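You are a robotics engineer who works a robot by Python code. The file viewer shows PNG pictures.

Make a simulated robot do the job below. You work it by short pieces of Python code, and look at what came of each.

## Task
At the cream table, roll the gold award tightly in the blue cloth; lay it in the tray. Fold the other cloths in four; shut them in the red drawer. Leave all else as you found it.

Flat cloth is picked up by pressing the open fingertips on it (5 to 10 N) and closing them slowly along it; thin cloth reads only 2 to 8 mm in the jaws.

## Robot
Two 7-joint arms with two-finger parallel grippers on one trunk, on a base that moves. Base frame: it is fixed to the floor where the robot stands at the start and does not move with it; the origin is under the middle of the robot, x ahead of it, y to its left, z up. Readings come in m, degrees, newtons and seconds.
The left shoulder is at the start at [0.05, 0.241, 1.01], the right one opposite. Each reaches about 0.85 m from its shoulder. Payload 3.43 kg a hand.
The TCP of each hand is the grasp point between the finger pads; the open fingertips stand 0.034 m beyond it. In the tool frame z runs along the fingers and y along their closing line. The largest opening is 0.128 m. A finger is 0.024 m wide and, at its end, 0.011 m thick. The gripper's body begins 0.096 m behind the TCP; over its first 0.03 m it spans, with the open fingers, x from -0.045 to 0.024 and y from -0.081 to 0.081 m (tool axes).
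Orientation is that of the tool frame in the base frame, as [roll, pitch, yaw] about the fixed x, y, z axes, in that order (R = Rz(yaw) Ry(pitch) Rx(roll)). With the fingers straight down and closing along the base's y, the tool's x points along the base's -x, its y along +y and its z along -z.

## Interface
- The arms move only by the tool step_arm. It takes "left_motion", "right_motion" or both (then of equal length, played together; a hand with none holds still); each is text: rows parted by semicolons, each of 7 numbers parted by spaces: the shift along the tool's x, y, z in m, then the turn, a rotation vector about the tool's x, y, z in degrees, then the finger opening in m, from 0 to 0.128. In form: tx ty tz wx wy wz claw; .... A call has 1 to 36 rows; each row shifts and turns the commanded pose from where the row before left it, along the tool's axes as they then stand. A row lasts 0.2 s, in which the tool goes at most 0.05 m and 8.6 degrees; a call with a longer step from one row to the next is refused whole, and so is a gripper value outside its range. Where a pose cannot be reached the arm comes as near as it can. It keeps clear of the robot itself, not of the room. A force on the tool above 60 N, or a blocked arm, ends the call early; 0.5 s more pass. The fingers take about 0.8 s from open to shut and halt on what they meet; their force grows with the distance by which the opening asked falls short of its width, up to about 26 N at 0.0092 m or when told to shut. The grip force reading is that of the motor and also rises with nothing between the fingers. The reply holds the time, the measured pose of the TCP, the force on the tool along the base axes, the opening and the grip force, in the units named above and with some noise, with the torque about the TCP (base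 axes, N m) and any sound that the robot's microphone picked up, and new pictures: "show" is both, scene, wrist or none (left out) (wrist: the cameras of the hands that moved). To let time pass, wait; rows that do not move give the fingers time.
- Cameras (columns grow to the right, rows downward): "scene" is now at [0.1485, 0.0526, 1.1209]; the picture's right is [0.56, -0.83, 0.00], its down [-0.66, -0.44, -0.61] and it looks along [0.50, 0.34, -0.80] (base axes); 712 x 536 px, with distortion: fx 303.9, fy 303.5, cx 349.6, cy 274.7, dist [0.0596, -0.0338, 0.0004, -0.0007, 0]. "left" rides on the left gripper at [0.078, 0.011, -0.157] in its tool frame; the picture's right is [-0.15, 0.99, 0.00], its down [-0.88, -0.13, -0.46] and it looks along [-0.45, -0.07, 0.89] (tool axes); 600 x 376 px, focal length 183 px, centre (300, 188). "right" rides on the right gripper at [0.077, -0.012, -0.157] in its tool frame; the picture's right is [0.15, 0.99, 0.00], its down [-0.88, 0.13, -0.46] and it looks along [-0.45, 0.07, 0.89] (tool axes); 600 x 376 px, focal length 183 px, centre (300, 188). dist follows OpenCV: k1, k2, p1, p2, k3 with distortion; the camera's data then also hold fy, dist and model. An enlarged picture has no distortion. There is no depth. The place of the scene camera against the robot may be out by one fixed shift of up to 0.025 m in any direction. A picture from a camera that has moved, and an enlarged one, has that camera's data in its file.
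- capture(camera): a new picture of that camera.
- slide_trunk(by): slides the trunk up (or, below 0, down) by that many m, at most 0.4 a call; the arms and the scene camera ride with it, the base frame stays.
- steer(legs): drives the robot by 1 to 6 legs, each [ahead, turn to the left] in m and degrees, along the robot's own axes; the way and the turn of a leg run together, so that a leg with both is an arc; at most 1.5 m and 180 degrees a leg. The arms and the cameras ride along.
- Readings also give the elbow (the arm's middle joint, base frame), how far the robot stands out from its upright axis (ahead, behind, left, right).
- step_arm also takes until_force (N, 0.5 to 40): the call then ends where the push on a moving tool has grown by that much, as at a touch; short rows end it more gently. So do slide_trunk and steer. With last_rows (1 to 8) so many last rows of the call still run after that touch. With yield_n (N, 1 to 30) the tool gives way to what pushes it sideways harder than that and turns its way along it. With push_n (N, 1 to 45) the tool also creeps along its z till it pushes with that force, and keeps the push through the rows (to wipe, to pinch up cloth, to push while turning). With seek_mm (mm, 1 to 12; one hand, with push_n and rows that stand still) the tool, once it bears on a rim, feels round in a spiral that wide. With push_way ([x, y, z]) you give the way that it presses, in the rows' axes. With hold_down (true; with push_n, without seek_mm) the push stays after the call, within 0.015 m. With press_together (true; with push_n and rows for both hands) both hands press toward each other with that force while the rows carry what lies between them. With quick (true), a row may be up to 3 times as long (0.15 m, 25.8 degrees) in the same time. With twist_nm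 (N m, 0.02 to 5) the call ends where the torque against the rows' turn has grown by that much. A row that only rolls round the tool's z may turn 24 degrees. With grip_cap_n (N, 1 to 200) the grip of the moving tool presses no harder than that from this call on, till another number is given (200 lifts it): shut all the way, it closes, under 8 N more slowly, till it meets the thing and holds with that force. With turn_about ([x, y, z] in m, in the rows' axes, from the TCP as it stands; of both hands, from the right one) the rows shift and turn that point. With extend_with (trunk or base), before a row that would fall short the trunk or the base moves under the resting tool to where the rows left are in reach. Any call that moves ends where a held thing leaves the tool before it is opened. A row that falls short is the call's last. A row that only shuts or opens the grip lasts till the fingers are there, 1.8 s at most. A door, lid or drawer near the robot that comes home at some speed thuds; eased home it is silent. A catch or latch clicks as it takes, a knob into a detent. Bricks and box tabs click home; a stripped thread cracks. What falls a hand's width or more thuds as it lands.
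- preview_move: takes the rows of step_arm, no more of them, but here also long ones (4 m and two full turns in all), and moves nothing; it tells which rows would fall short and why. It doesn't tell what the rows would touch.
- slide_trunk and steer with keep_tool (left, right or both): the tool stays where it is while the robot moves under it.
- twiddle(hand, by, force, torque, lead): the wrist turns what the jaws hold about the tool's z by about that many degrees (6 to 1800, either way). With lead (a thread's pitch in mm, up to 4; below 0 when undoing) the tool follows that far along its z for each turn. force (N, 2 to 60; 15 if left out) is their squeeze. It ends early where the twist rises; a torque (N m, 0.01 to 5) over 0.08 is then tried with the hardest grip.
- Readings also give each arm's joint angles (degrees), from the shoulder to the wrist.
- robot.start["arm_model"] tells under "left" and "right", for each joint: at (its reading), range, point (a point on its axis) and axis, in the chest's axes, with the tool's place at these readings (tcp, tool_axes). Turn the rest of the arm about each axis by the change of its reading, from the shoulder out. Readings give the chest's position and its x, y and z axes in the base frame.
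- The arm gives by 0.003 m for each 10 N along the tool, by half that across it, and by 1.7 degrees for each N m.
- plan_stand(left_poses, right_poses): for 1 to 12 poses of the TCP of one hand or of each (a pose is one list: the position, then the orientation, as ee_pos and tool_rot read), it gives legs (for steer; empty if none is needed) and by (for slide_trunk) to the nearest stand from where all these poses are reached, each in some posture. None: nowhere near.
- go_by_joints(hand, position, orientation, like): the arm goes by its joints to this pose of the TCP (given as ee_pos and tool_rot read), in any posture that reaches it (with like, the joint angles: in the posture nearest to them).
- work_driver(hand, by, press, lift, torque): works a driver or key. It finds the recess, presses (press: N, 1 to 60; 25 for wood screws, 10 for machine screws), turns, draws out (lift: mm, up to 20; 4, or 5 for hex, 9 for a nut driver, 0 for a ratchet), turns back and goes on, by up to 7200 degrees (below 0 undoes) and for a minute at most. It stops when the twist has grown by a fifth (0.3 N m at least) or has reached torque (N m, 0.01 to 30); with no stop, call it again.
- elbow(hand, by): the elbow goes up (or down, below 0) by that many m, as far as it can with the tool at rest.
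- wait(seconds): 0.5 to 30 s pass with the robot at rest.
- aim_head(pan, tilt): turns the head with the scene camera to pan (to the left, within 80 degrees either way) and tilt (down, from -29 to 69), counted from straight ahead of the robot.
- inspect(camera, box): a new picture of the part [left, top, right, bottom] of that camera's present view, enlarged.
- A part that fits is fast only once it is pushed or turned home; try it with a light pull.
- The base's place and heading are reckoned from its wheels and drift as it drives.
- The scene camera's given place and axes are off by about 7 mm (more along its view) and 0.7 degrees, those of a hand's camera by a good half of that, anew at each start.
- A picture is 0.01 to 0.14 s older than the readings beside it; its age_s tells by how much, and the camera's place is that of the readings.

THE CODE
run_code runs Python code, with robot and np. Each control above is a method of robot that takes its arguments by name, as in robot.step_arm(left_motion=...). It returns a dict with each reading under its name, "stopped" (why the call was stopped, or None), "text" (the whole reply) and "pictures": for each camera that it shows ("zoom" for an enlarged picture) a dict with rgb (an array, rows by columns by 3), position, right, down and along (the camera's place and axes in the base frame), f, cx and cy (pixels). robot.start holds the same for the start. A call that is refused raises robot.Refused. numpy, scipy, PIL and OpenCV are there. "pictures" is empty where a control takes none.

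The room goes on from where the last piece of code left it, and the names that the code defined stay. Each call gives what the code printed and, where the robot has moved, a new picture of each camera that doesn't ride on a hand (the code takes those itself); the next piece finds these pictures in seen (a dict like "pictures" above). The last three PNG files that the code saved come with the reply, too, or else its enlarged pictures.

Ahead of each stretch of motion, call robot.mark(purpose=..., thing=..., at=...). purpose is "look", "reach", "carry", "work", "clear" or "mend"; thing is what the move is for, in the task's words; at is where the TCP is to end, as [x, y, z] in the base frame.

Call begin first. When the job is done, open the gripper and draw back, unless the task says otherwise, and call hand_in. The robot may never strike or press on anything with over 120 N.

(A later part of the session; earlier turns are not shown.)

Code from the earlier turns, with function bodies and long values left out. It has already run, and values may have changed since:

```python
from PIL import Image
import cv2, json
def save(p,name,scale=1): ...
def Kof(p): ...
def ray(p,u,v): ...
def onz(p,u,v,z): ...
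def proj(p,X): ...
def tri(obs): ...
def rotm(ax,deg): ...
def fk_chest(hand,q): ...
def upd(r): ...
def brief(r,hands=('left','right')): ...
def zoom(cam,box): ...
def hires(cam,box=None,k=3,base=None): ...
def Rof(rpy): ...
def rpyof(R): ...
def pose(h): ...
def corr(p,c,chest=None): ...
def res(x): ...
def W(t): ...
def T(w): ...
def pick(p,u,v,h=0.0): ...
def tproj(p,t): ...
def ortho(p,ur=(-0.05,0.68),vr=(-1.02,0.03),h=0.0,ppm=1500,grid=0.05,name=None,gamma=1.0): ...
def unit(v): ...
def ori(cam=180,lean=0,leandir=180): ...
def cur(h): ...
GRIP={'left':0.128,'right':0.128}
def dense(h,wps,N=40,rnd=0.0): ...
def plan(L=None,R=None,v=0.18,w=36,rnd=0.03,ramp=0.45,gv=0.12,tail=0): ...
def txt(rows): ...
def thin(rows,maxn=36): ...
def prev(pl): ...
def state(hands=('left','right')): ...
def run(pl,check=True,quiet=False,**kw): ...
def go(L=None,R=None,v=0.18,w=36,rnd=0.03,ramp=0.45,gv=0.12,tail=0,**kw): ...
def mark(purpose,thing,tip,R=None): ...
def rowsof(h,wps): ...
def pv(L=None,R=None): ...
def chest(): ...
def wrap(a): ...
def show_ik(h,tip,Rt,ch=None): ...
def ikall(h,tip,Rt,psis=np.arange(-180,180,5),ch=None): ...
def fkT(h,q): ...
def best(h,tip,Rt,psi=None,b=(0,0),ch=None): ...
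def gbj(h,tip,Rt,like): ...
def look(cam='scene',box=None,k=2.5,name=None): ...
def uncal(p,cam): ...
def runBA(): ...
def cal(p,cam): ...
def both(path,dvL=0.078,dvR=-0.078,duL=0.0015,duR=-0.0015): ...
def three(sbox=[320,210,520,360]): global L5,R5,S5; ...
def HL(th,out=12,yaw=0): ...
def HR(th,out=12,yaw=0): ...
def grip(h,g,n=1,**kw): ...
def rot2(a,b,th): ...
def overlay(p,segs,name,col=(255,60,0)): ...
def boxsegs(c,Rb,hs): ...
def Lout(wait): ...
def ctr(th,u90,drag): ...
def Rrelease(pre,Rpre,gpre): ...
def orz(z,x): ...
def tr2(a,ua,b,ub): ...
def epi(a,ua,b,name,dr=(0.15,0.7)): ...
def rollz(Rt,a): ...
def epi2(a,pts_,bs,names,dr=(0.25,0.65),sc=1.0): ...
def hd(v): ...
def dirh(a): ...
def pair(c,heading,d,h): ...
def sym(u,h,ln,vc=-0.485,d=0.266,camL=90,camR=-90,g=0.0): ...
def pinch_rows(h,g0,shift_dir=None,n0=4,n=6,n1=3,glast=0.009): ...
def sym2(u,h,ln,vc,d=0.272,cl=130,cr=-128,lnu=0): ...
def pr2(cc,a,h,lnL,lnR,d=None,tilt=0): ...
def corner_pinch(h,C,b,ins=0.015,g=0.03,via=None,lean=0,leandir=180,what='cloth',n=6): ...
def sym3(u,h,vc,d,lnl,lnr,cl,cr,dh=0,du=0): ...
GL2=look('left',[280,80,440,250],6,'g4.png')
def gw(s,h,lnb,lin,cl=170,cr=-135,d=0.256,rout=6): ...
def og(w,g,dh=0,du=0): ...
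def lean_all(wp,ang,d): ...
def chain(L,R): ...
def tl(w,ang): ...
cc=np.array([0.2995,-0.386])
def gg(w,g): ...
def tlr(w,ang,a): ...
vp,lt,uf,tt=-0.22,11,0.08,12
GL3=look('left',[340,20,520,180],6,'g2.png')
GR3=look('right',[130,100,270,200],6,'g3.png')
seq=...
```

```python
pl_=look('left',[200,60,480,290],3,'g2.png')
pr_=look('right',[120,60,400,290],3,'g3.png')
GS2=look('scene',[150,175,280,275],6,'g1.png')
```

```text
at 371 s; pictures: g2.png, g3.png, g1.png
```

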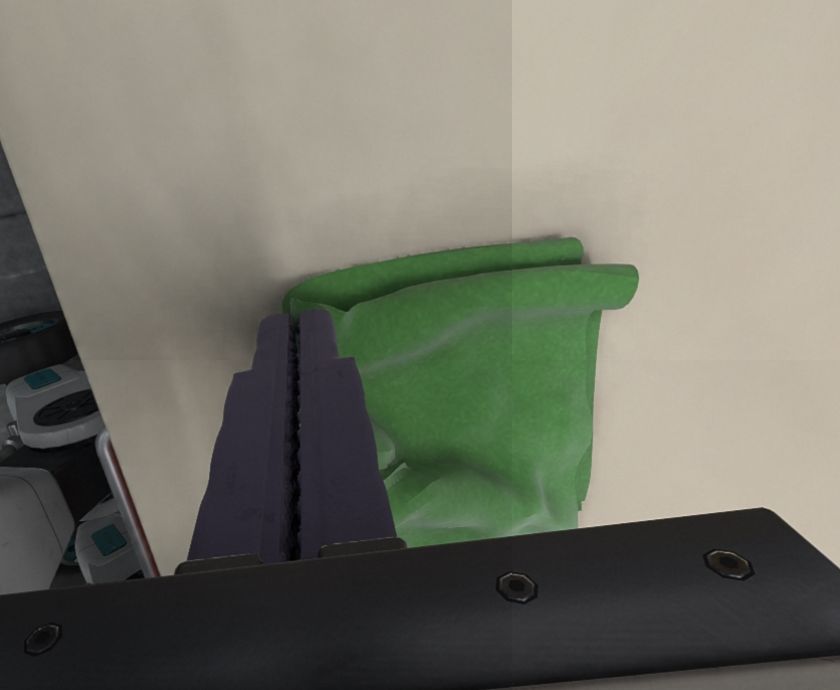

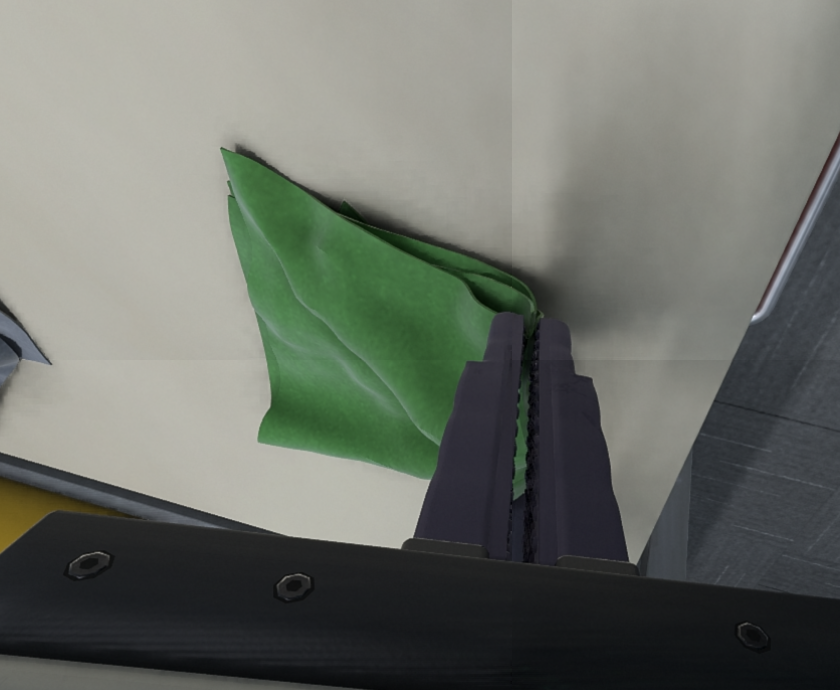

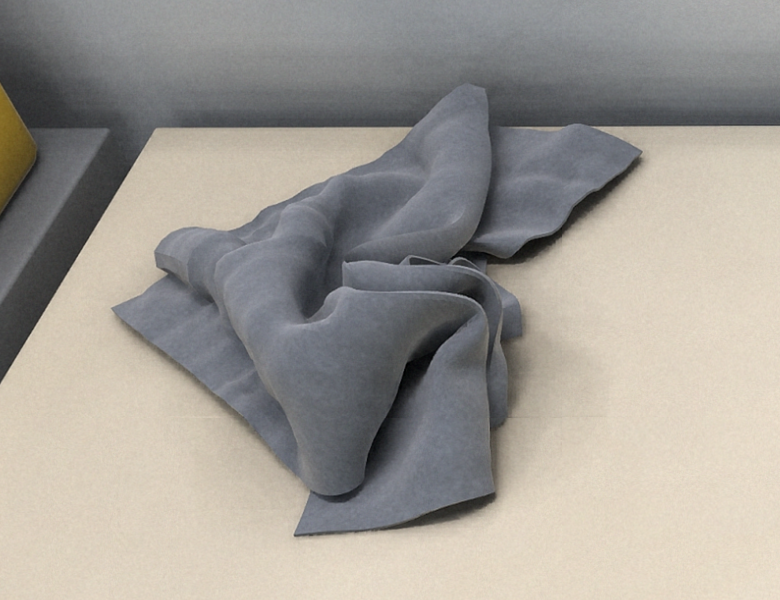

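```python
def crop(p,box,k,name,gam=0.75):
    im=np.asarray(p['rgb'])[box[1]:box[3],box[0]:box[2]].astype(np.float32)
    im=cv2.resize(im,None,fx=k,fy=k,interpolation=cv2.INTER_CUBIC); lo,hi=np.percentile(im,[0.5,99.5]); im=np.clip((im-lo)/(hi-lo),0,1)**gam
    if name: Image.fromarray((im*255).astype(np.uint8)).save(name)
    return (im*255).astype(np.uint8)
crop(GL2,(220,120,600,660),2.2,'g1.png')
a=crop(GR3,(480,160,760,420),2.4,None); b=crop(GL3,(70,590,350,850),2.4,None)
Image.fromarray(np.hstack([a,b])).save('g2.png')
crop(GS2,(260,230,560,560),3,'g3.png')
print('D',tr2(GL2,(472,143),GR3,(705,374)),tr2(GL3,(98,633),GS2,(295,535)))
print('C',tr2(GL2,(240,315),GR3,(637,202)),tr2(GL3,(160,833),GS2,(495,493)))
print('A',tr2(GL2,(803,398),GL3,(499,138)),'B',tr2(GL2,(308,825),GR3,(34,46)))
```

```text
D (array([ 0.3951, -0.1326, -0.0177]), 0.0006) (array([ 0.3886, -0.1422, -0.0025]), 0.0001)
C (array([ 0.4115, -0.2085, -0.0094]), 0.0005) (array([ 0.4066, -0.2119, -0.0006]), 0.0007)
A (array([ 0.5118, -0.0283,  0.    ]), 0.0004) B (array([ 0.6219, -0.2255, -0.0053]), 0.0007)
at 371 s; pictures: g1.png, g2.png, g3.png
```

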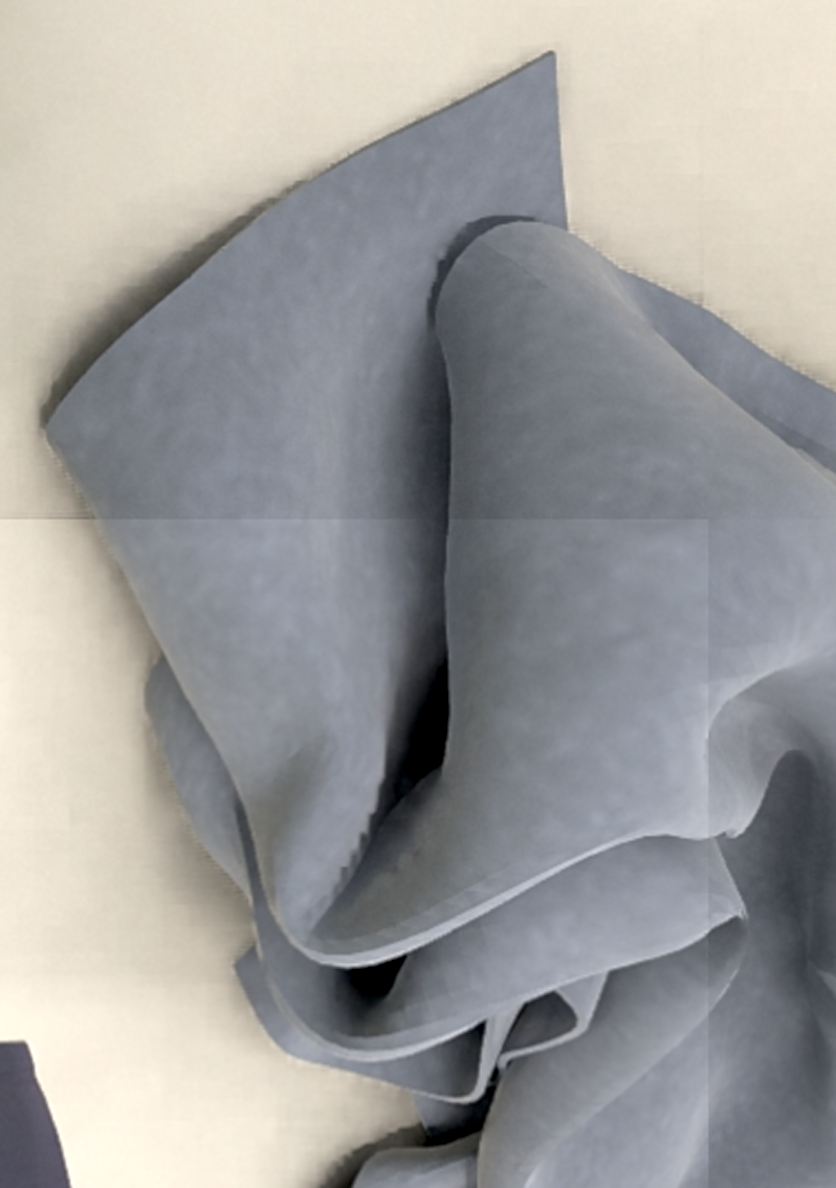

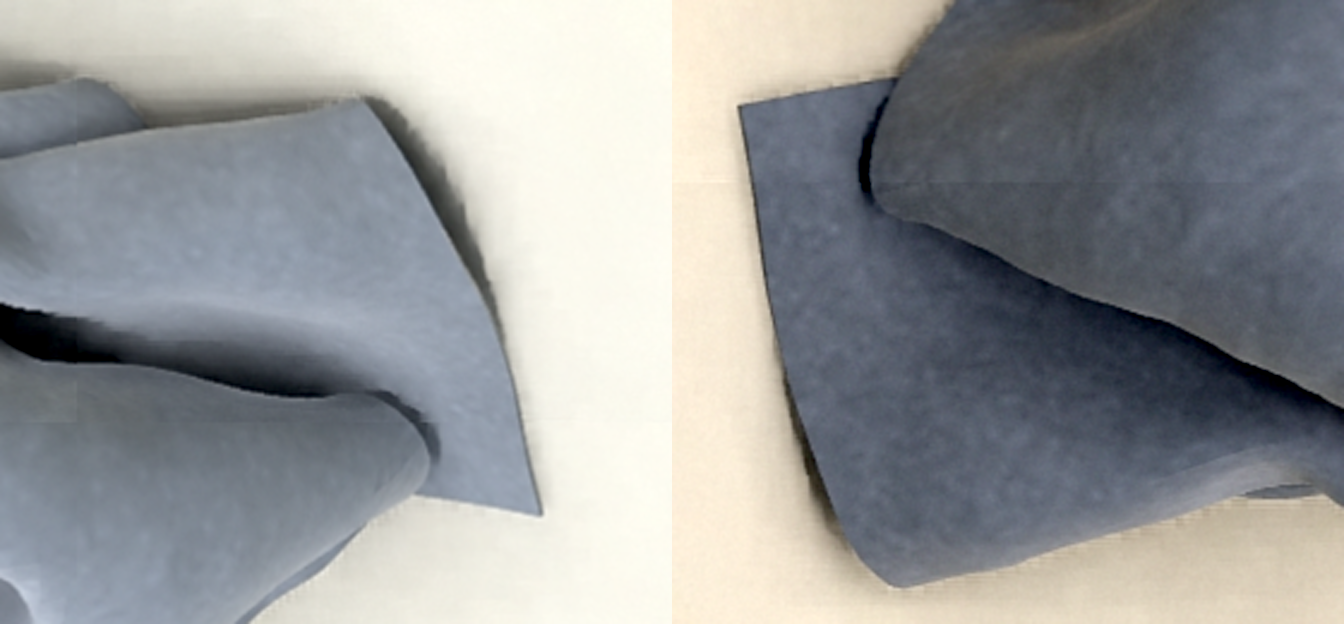

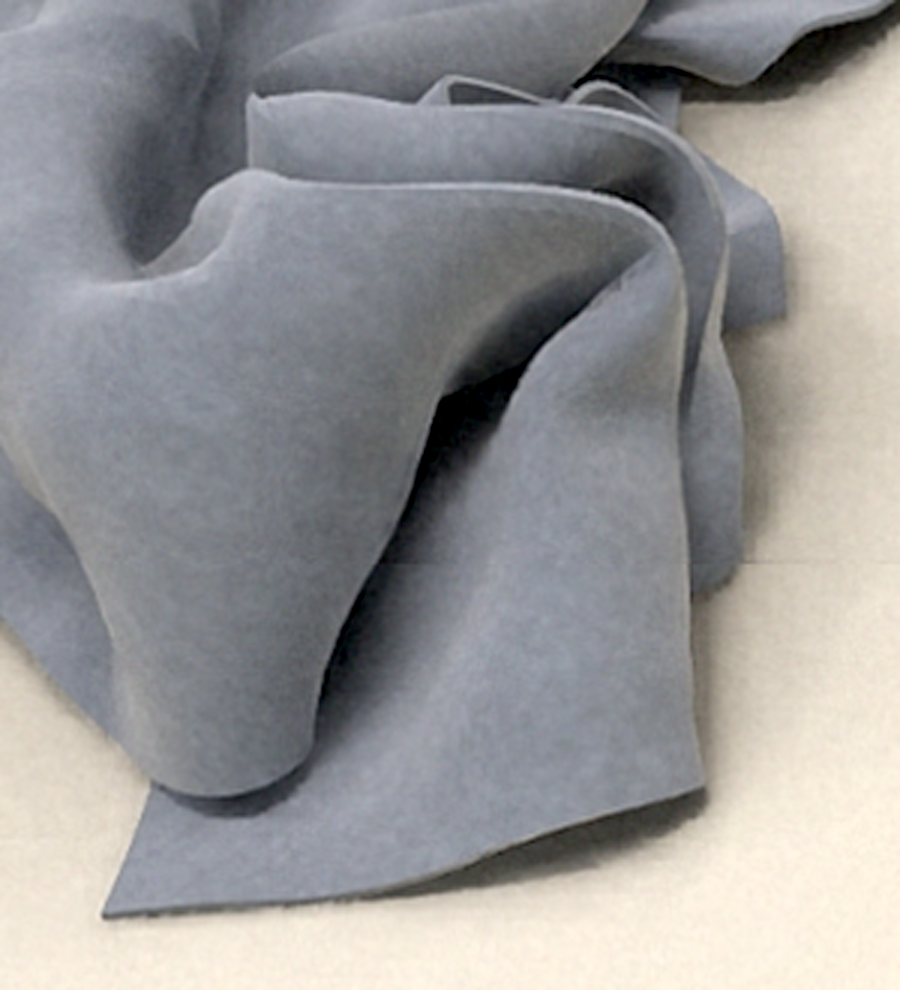

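```python
ortho(GL2,(0.36,0.56),(-0.25,0.0),0.001,4000,0.025,'g1.png',0.8)
ortho(GS2,(0.36,0.56),(-0.25,0.0),0.001,4000,0.025,'g2.png',0.8)
ortho(GL3,(0.36,0.56),(-0.25,0.0),0.001,4000,0.025,'g3.png',0.8)
```

```text
at 371 s; pictures: g1.png, g2.png, g3.png
```

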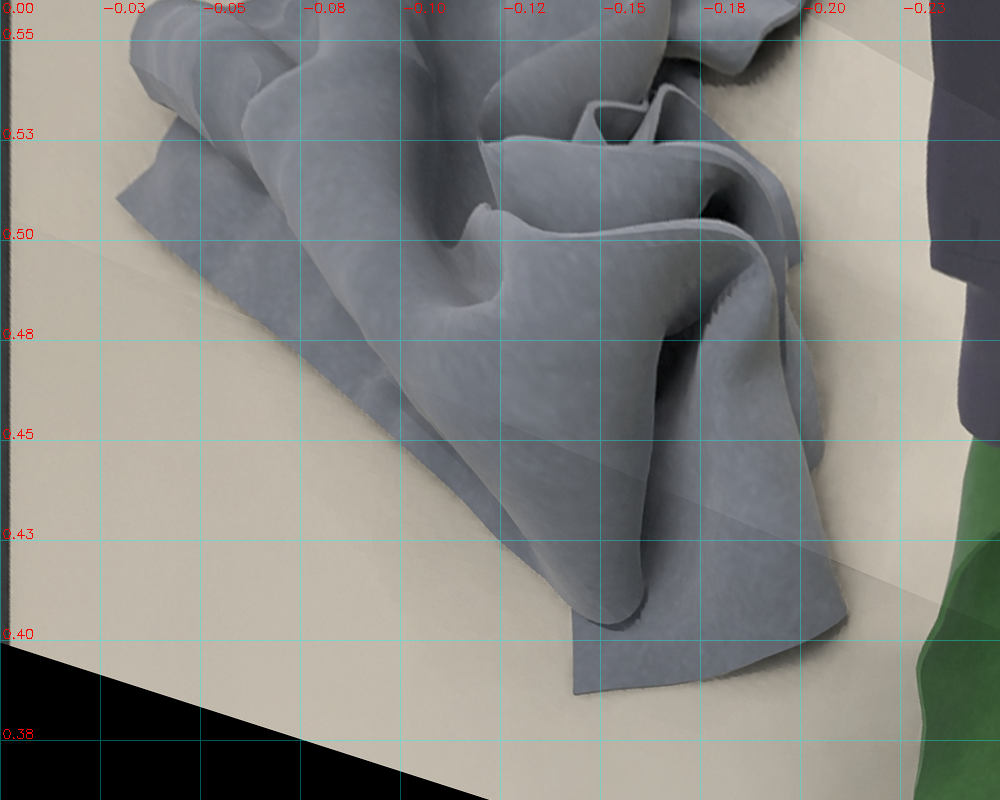

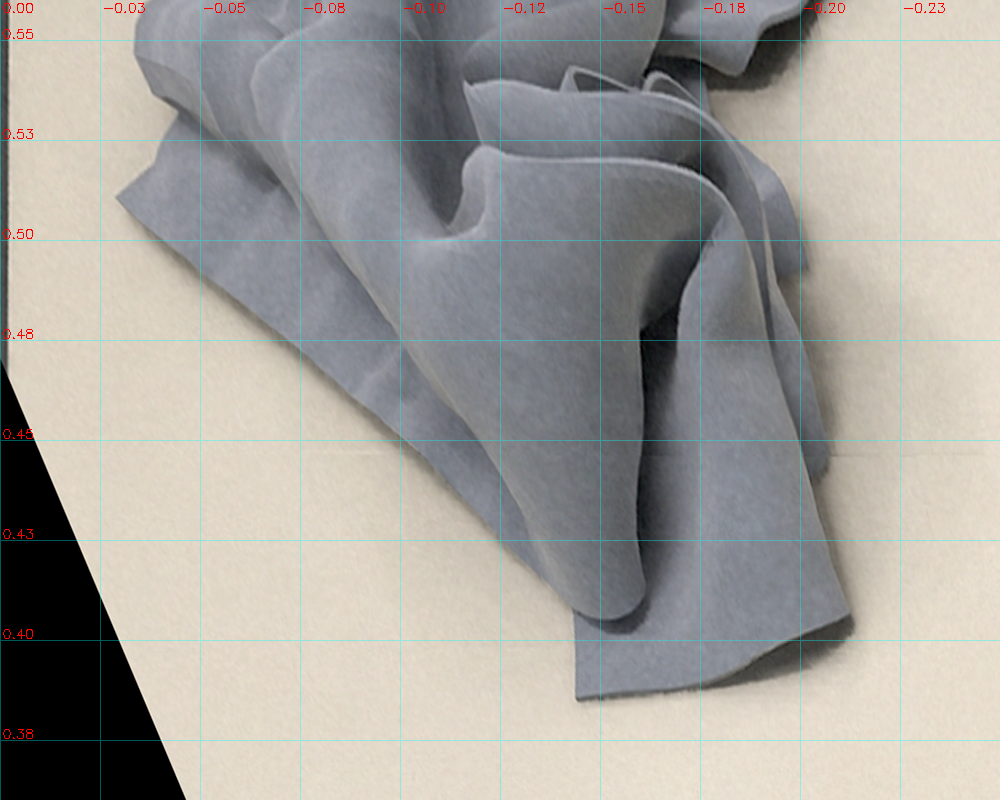

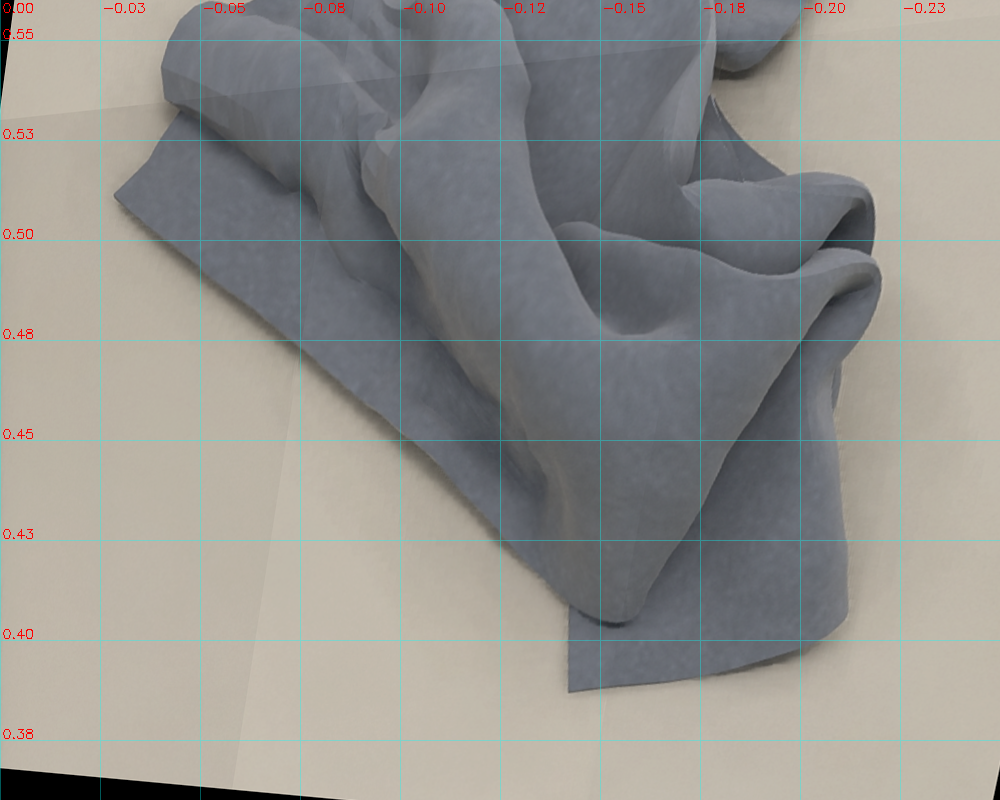

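```python
tL,RL=cur('left'); tR,RR=cur('right')
PD=np.array([0.3912,-0.158,0.0]); RD=ori(10,6,180)
mark('clear','green cloth',tL+[0,0,0.07],RL)
GRIP['left']=0.0021; GRIP['right']=0.0042
r=upd(robot.step_arm(left_motion='0 0 0 0 0 0 0.014; 0 0 0 0 0 0 0.026',right_motion='0 0 0 0 0 0 0.014; 0 0 0 0 0 0 0.026')); GRIP['left']=GRIP['right']=0.026
La=[(tL+[0.0,0,0.04],ori(90,8,200),0.03),(np.array([0.16,-0.16,0.10]),ori(70,5,180),0.036),(PD+[-0.03,0,0.075],ori(16,6,180),0.036),(PD+[0,0,0.035],RD,0.036)]
Ra=[(tR+[0.0,0,0.04],ori(-90,17,-110),0.03),(np.array([0.14,-0.38,0.12]),ori(-100,10,-110),0.036),(np.array([0.22,-0.70,0.15]),ori(-120,3,-110),0.04),(np.array([0.24,-0.78,0.15]),ori(-125,0,-110),0.04)]
pl=plan(La,Ra,[0.12,0.2,0.2,0.16],40,0.03); print(prev(pl))
mark('reach','gray cloth',PD,RD)
r=run(pl)
p=look('scene',[60,170,420,470],3,'g1.png')
pl_=look('left',[220,80,400,220],6,'g2.png')
```

```text
every row is in reach
t=375.9 rows=18 stopped=None ["left joints allow a turn about the tool's z of: [20.0, -320.0]", "right joints allow a turn about the tool's z of: [180.0, -160.0]"]
 left: tip [ 0.3917 -0.1573  0.0346] z [ 0.1  -0.   -0.99] x [0.98 0.17 0.1 ] F [-1.1 -1.3  0.2] w 0.036 gf 0.0 q [80.1, 35.0, -83.5, 54.4, 81.1, -80.4, -151.0] elb [ 0.07 -0.08  0.33]
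 right: tip [ 0.2382 -0.781   0.1498] z [-0.  0. -1.] x [-0.57 -0.82 -0.  ] F [ 1.4  0.4 -0.6] w 0.0392 gf 0.0 q [87.1, 55.8, -77.1, 98.6, 90.2, -100.4, -12.0] elb [ 0.01 -0.97  0.36]
at 376 s; pictures: scene, g1.png, g2.png
```

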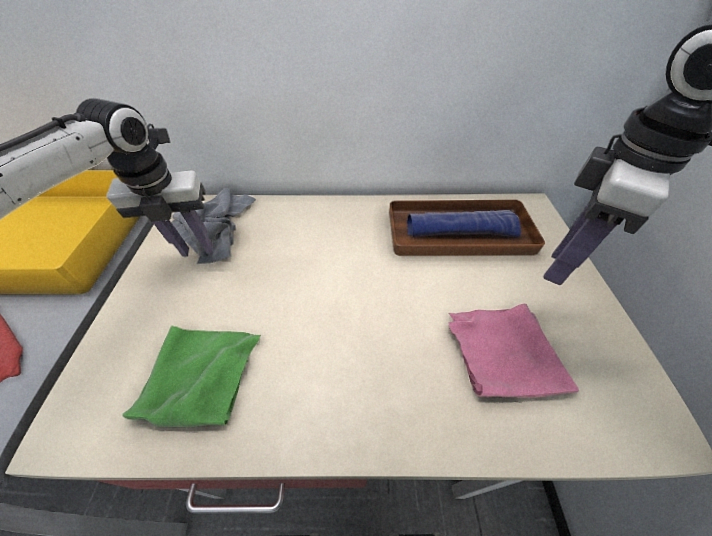

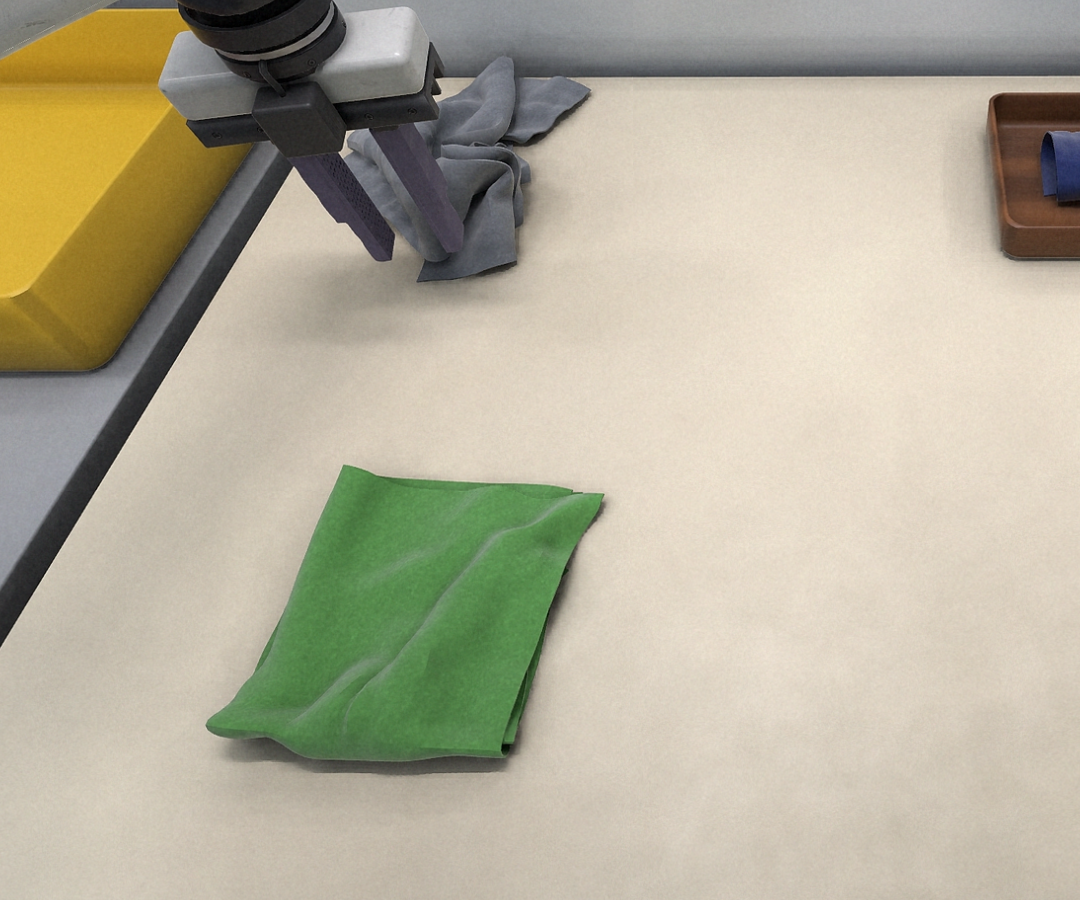

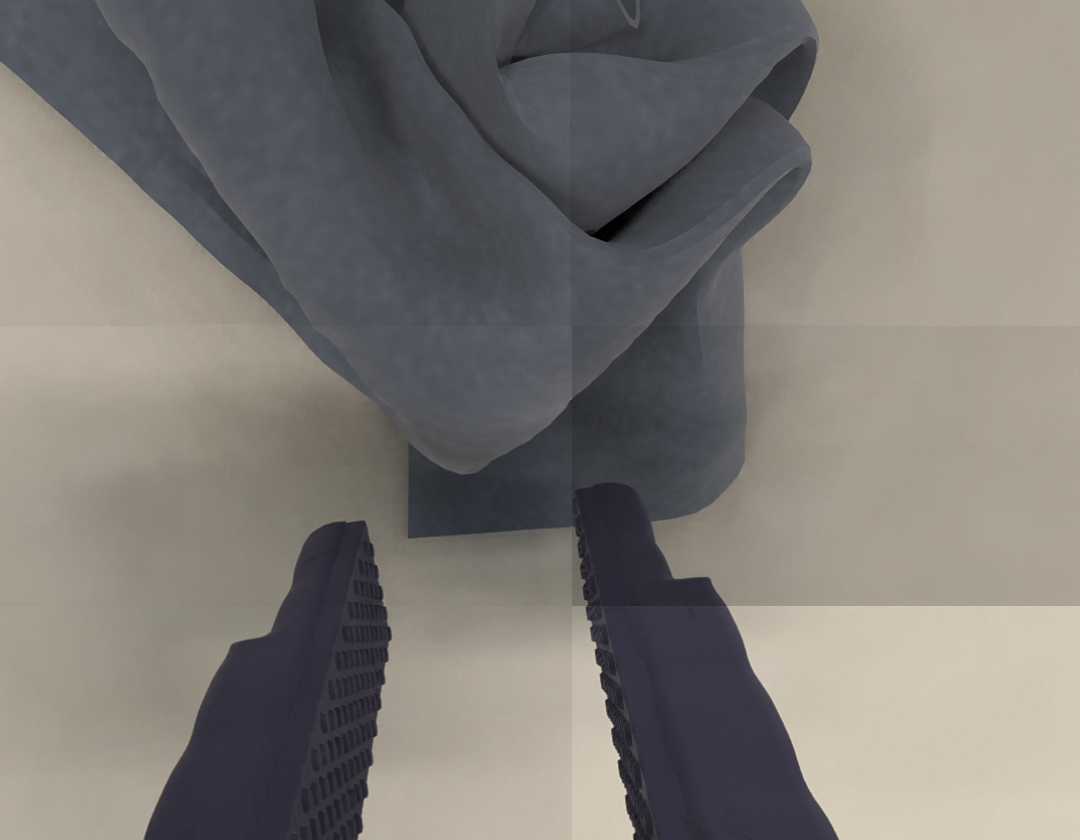

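```python
Dp=pick(pl_,408,538,0.001); Bt=pick(pl_,470,473,0.002); print(Dp,Bt)
PD=np.array([Dp[0]+0.0035,Dp[1]-0.015,0])
mark('work','gray cloth',PD,RD)
go([(PD+[0,0,0.005],RD,0.036)],v=0.07,quiet=True)
r=run({'left':pinch_rows('left',0.036)},push_n=7); GRIP['left']=0.0
pl_=look('left',[220,80,400,220],6,'g2.png')
```

```text
[ 0.3888 -0.1431  0.001 ] [ 0.4032 -0.156   0.002 ]
t=385.6 rows=13 stopped=None ["left joints allow a turn about the tool's z of: [20.0, -330.0]"]
 left: tip [ 0.3937 -0.1591  0.0007] z [ 0.11 -0.   -0.99] x [0.98 0.17 0.11] F [-0.4 -0.9  6.3] w 0.0059 gf 4.2 q [76.5, 33.6, -83.0, 52.0, 79.7, -76.5, -151.9] elb [ 0.07 -0.09  0.31]
at 386 s; pictures: scene, g2.png
```

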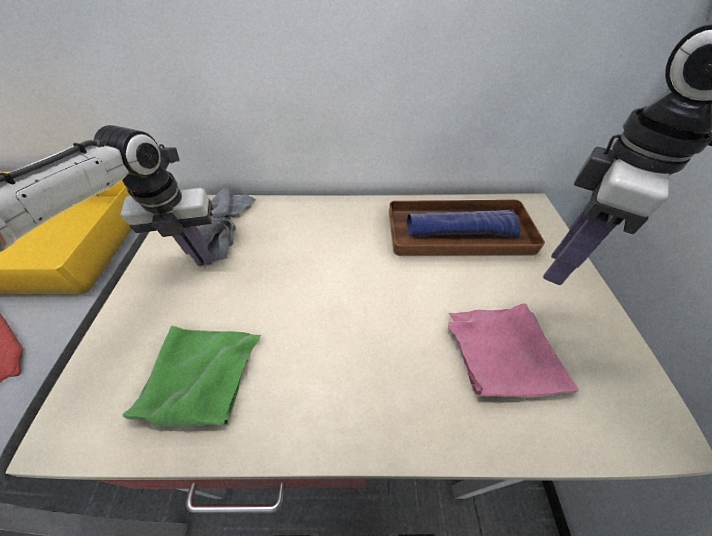

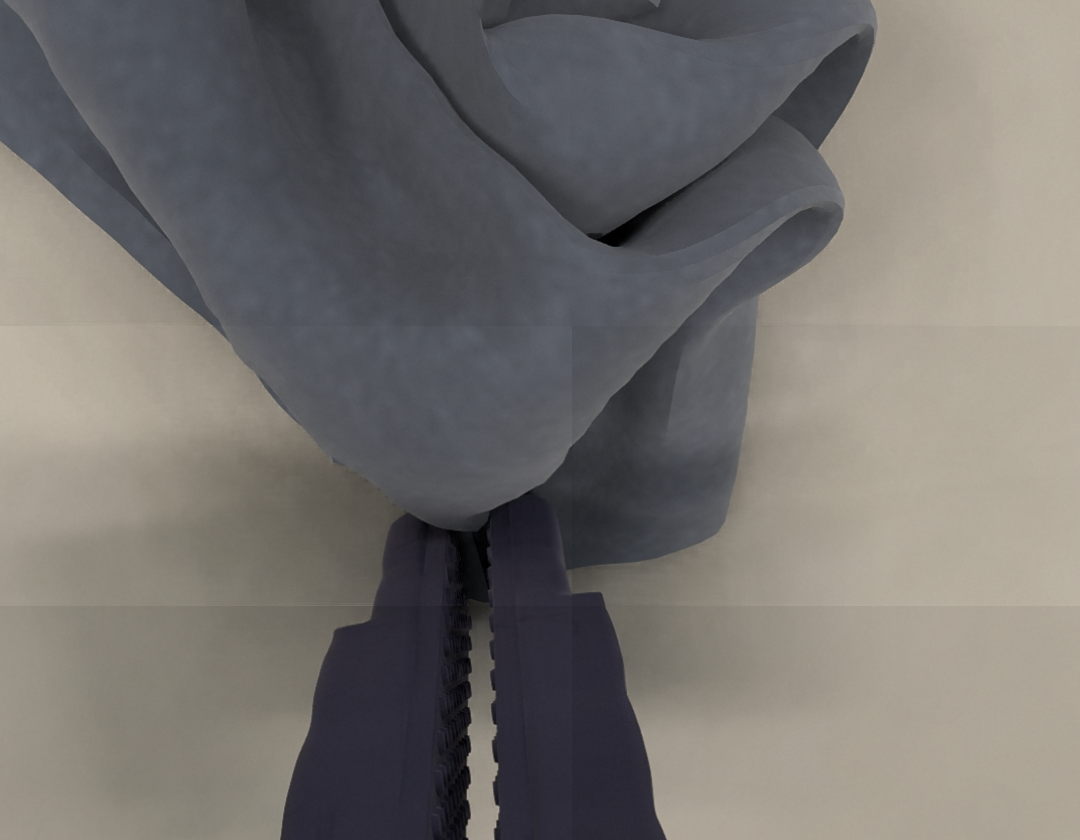

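```python
grip('left',0.0,2)
La=[(np.array([0.375,-0.158,0.02]),ori(12,6,180),0.0),(np.array([0.325,-0.175,0.035]),ori(30,4,180),0.0),(np.array([0.30,-0.27,0.035]),ori(65,2,150),0.0),(np.array([0.285,-0.42,0.03]),ori(90,5,90),0.0),(np.array([0.21,-0.58,0.025]),ori(95,12,80),0.0)]
pl=plan(La,None,[0.07,0.1,0.13,0.14,0.14],35,0.04); print(prev(pl))
mark('work','gray cloth',La[-1][0],La[-1][1])
r=run(pl)
p=look('scene',[150,170,480,420],3.5,'g1.png')
pl_=look('left',[100,0,500,260],2.5,'g2.png')
```

```text
grip left None 0.0059 4.8 [-0.9 -1.1  6.5]
every row is in reach
t=391.5 rows=24 stopped=None ["left joints allow a turn about the tool's z of: [160.0, -200.0]"]
 left: tip [ 0.2102 -0.5799  0.0189] z [-0.05 -0.2  -0.98] x [-0.09  0.98 -0.19] F [ 1.   0.3 -1.1] w 0.0024 gf 26.0 q [70.5, 1.9, -79.9, 75.7, 75.0, -84.1, -13.9] elb [ 0.11 -0.25  0.27]
at 392 s; pictures: scene, g1.png, g2.png
```

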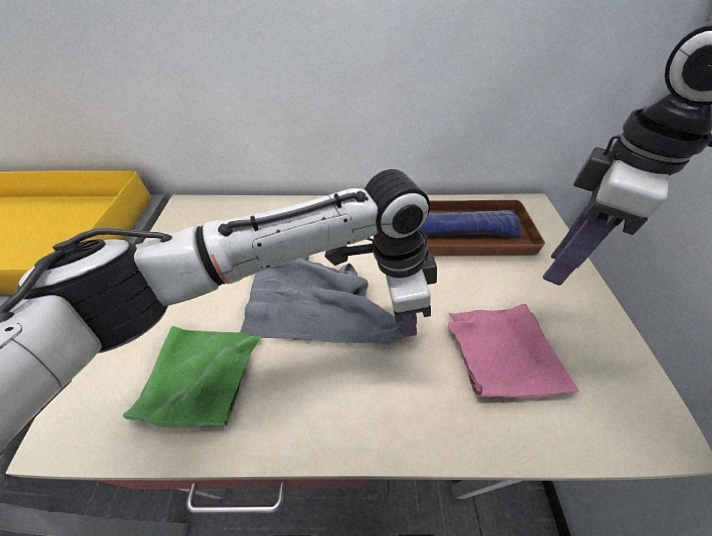

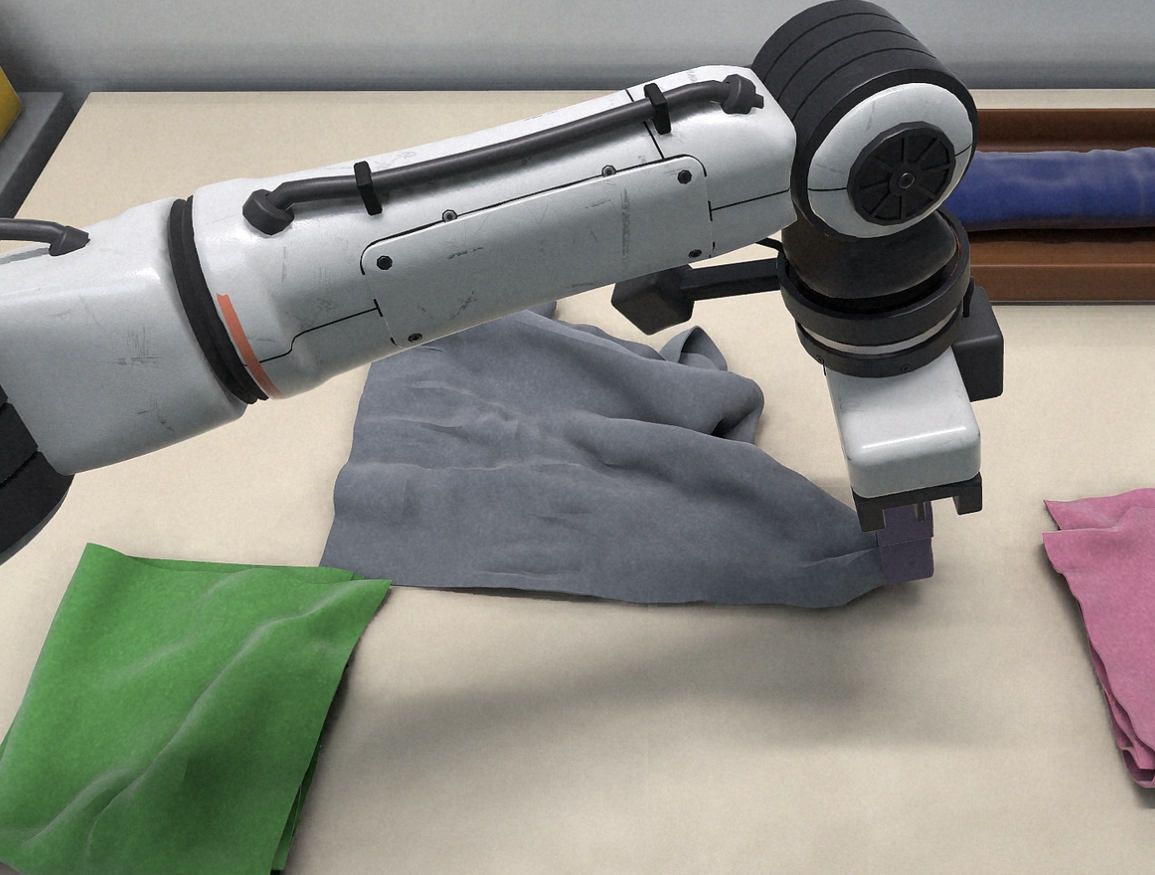

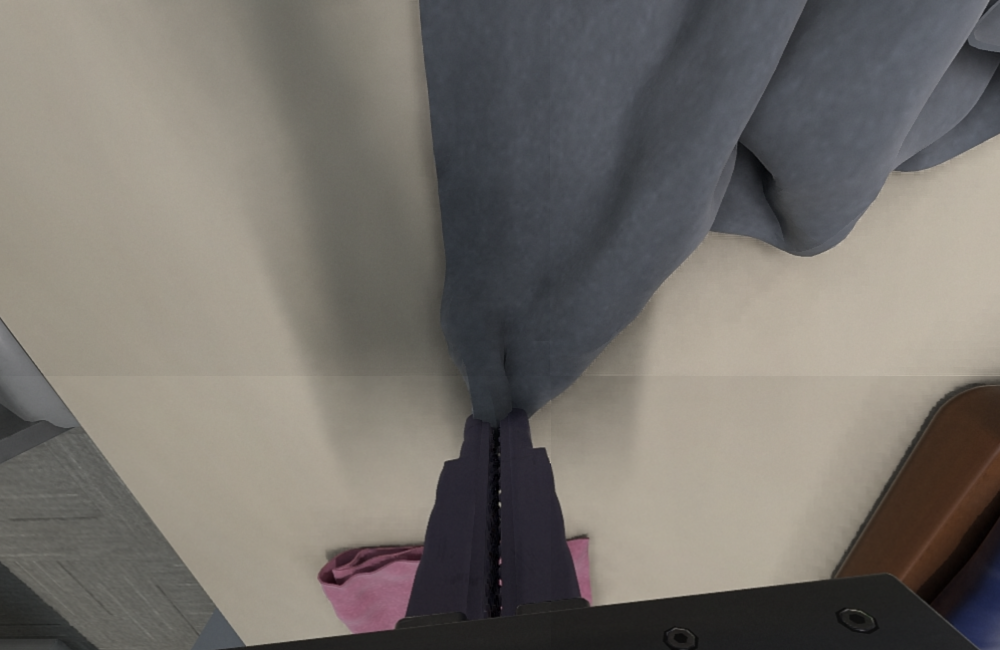

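```python
La=[(np.array([0.235,-0.61,0.02]),ori(95,13,80),0.0),(np.array([0.272,-0.632,0.012]),ori(92,13,95),0.0)]
mark('work','gray cloth',La[-1][0],La[-1][1])
r=go(La,v=0.09,quiet=True)
GRIP['left']=0.0024
mark('clear','gray cloth',[0.24,-0.36,0.10],ori(130))
r=upd(robot.step_arm(left_motion='0 0 0 0 0 0 0.014; 0 0 0 0 0 0 0.026')); GRIP['left']=0.026
La=[(np.array([0.272,-0.628,0.05]),ori(92,12,95),0.032),(np.array([0.24,-0.50,0.10]),ori(110,6,95),0.04),(np.array([0.215,-0.33,0.09]),ori(138,0,95),0.04)]
tR,RR=cur('right')
Ra=[(tR+[0,0.005,0],RR,0.04),(np.array([0.255,-0.74,0.13]),ori(-126,0),0.04),(np.array([0.275,-0.66,0.09]),ori(-128,0),0.04)]
mark('reach','gray cloth',La[-1][0],La[-1][1])
r=go(La,Ra,v=[0.12,0.18,0.18],w=40)
p=look('scene',[200,190,480,380],4,'g1.png')
pl_=look('left',[160,60,440,270],4,'g2.png')
pr_=look('right',[160,60,440,270],4,'g3.png')
```

```text
t=397.6 rows=13 stopped=None ["left joints allow a turn about the tool's z of: [190.0, -150.0]", "right joints allow a turn about the tool's z of: [170.0, -170.0]"]
 left: tip [ 0.2155 -0.3294  0.0912] z [-0.  0. -1.] x [-0.74  0.67  0.  ] F [ 0.4 -1.1 -0.4] w 0.0385 gf 0.1 q [75.0, 36.0, -72.6, 103.0, 79.8, -100.9, 21.4] elb [ 0.07 -0.07  0.31]
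 right: tip [ 0.2751 -0.6597  0.0894] z [ 0. -0. -1.] x [-0.62 -0.79  0.  ] F [ 1.3 -0.8 -0.7] w 0.0392 gf 0.1 q [81.9, 35.5, -80.4, 89.2, 83.2, -94.9, 1.3] elb [ 0.08 -0.89  0.34]
at 398 s; pictures: scene, g1.png, g2.png, g3.png
```

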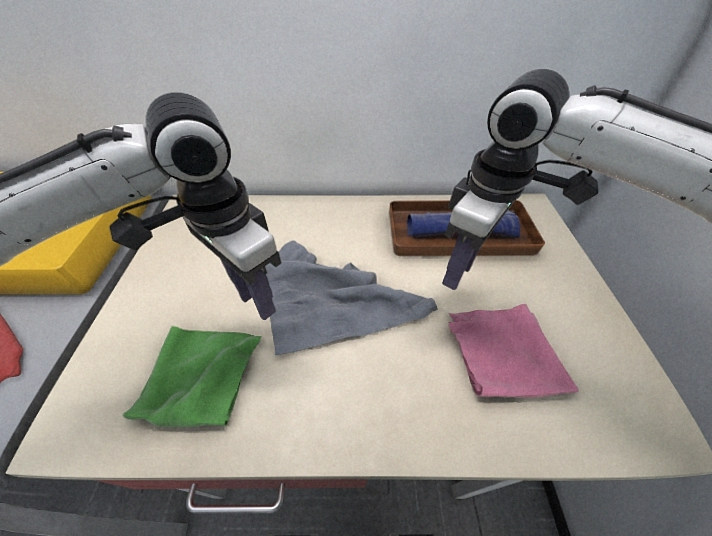

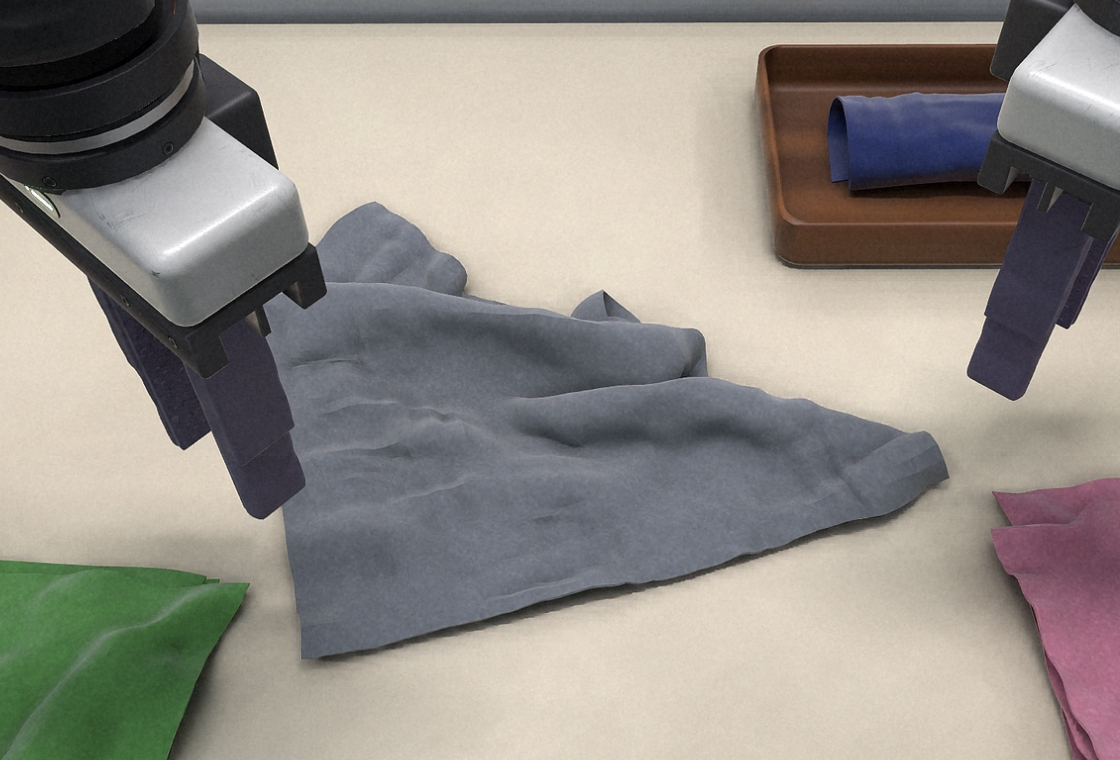

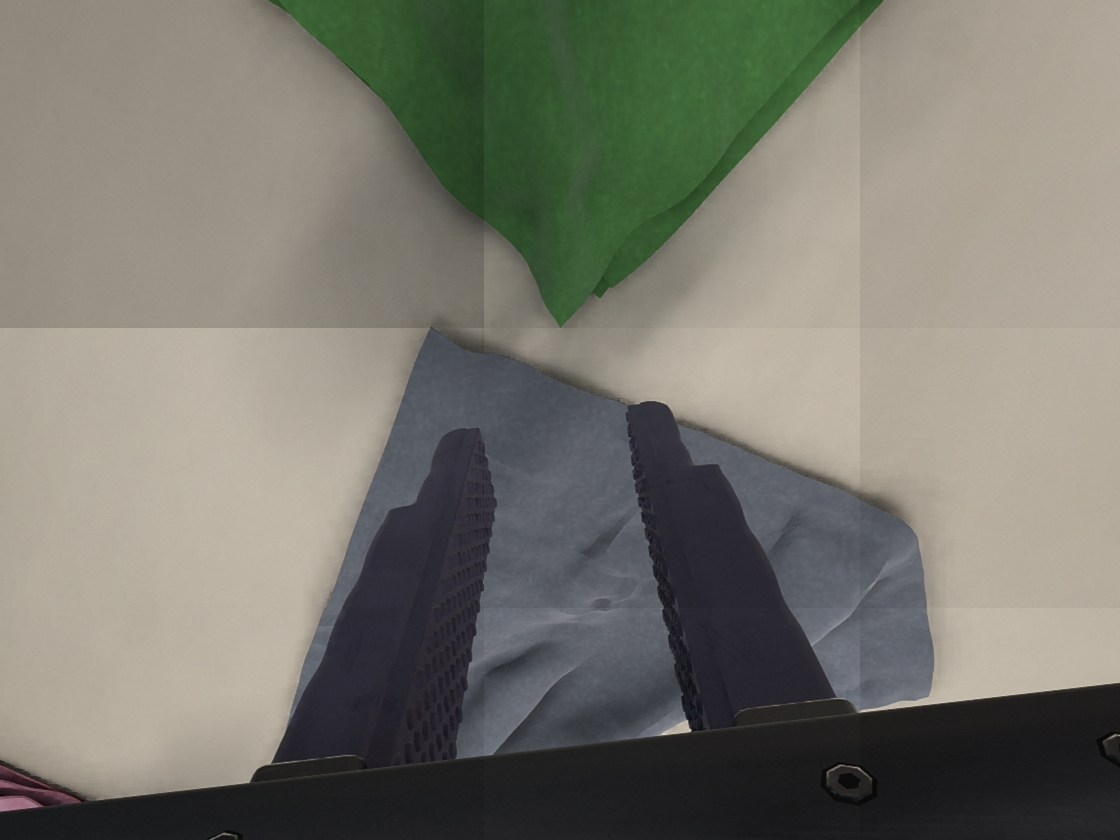

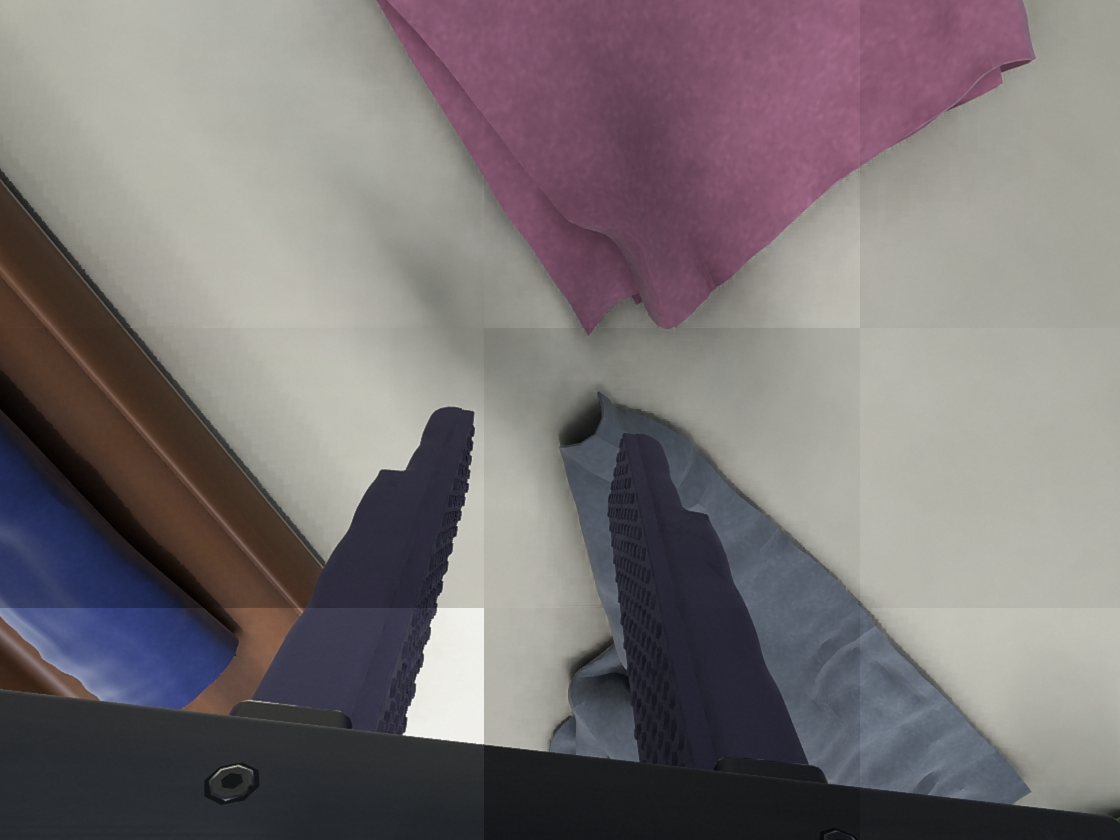

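```python
q=look('right',[275,135,365,205],6,None); crop(q,(0,0,540,420),2,'g1.png')
s=look('scene',[390,280,450,325],6,None); crop(s,(0,0,360,270),3,'g2.png')
A=pick(p,302,658); A2=pick(pl_,431,327); print('A',A,A2)
print('hem near',[pick(p,x,y,0.001) for x,y in((400,644),(500,617),(700,572),(880,513))])
print('hem left',[pick(p,x,y,0.001) for x,y in((296,590),(283,510))])
print('D',tr2(p,(948,478),pr_,(598,392)), pick(pr_,598,392,0.001),'arch foot',pick(pr_,560,443,0.001),'top',tr2(p,(930,434),pr_,(583,442)))
ortho(p,(0.12,0.5),(-0.72,-0.26),0.002,2400,0.05,'g3.png')
```

```text
A [ 0.1732 -0.3456  0.    ] [ 0.1702 -0.3483  0.    ]
hem near [array([ 0.1792, -0.3881,  0.001 ]), array([ 0.1921, -0.4315,  0.001 ]), array([ 0.2144, -0.5221,  0.001 ]), array([ 0.2456, -0.6092,  0.001 ])]
hem left [array([ 0.2057, -0.3379,  0.001 ]), array([ 0.2481, -0.325 ,  0.001 ])]
D (array([ 0.2639, -0.6444,  0.0031]), 0.0) [ 0.2641 -0.6437  0.001 ] arch foot [ 0.2876 -0.6324  0.001 ] top (array([ 0.2766, -0.6348,  0.0208]), 0.0007)
at 398 s; pictures: g1.png, g2.png, g3.png
```

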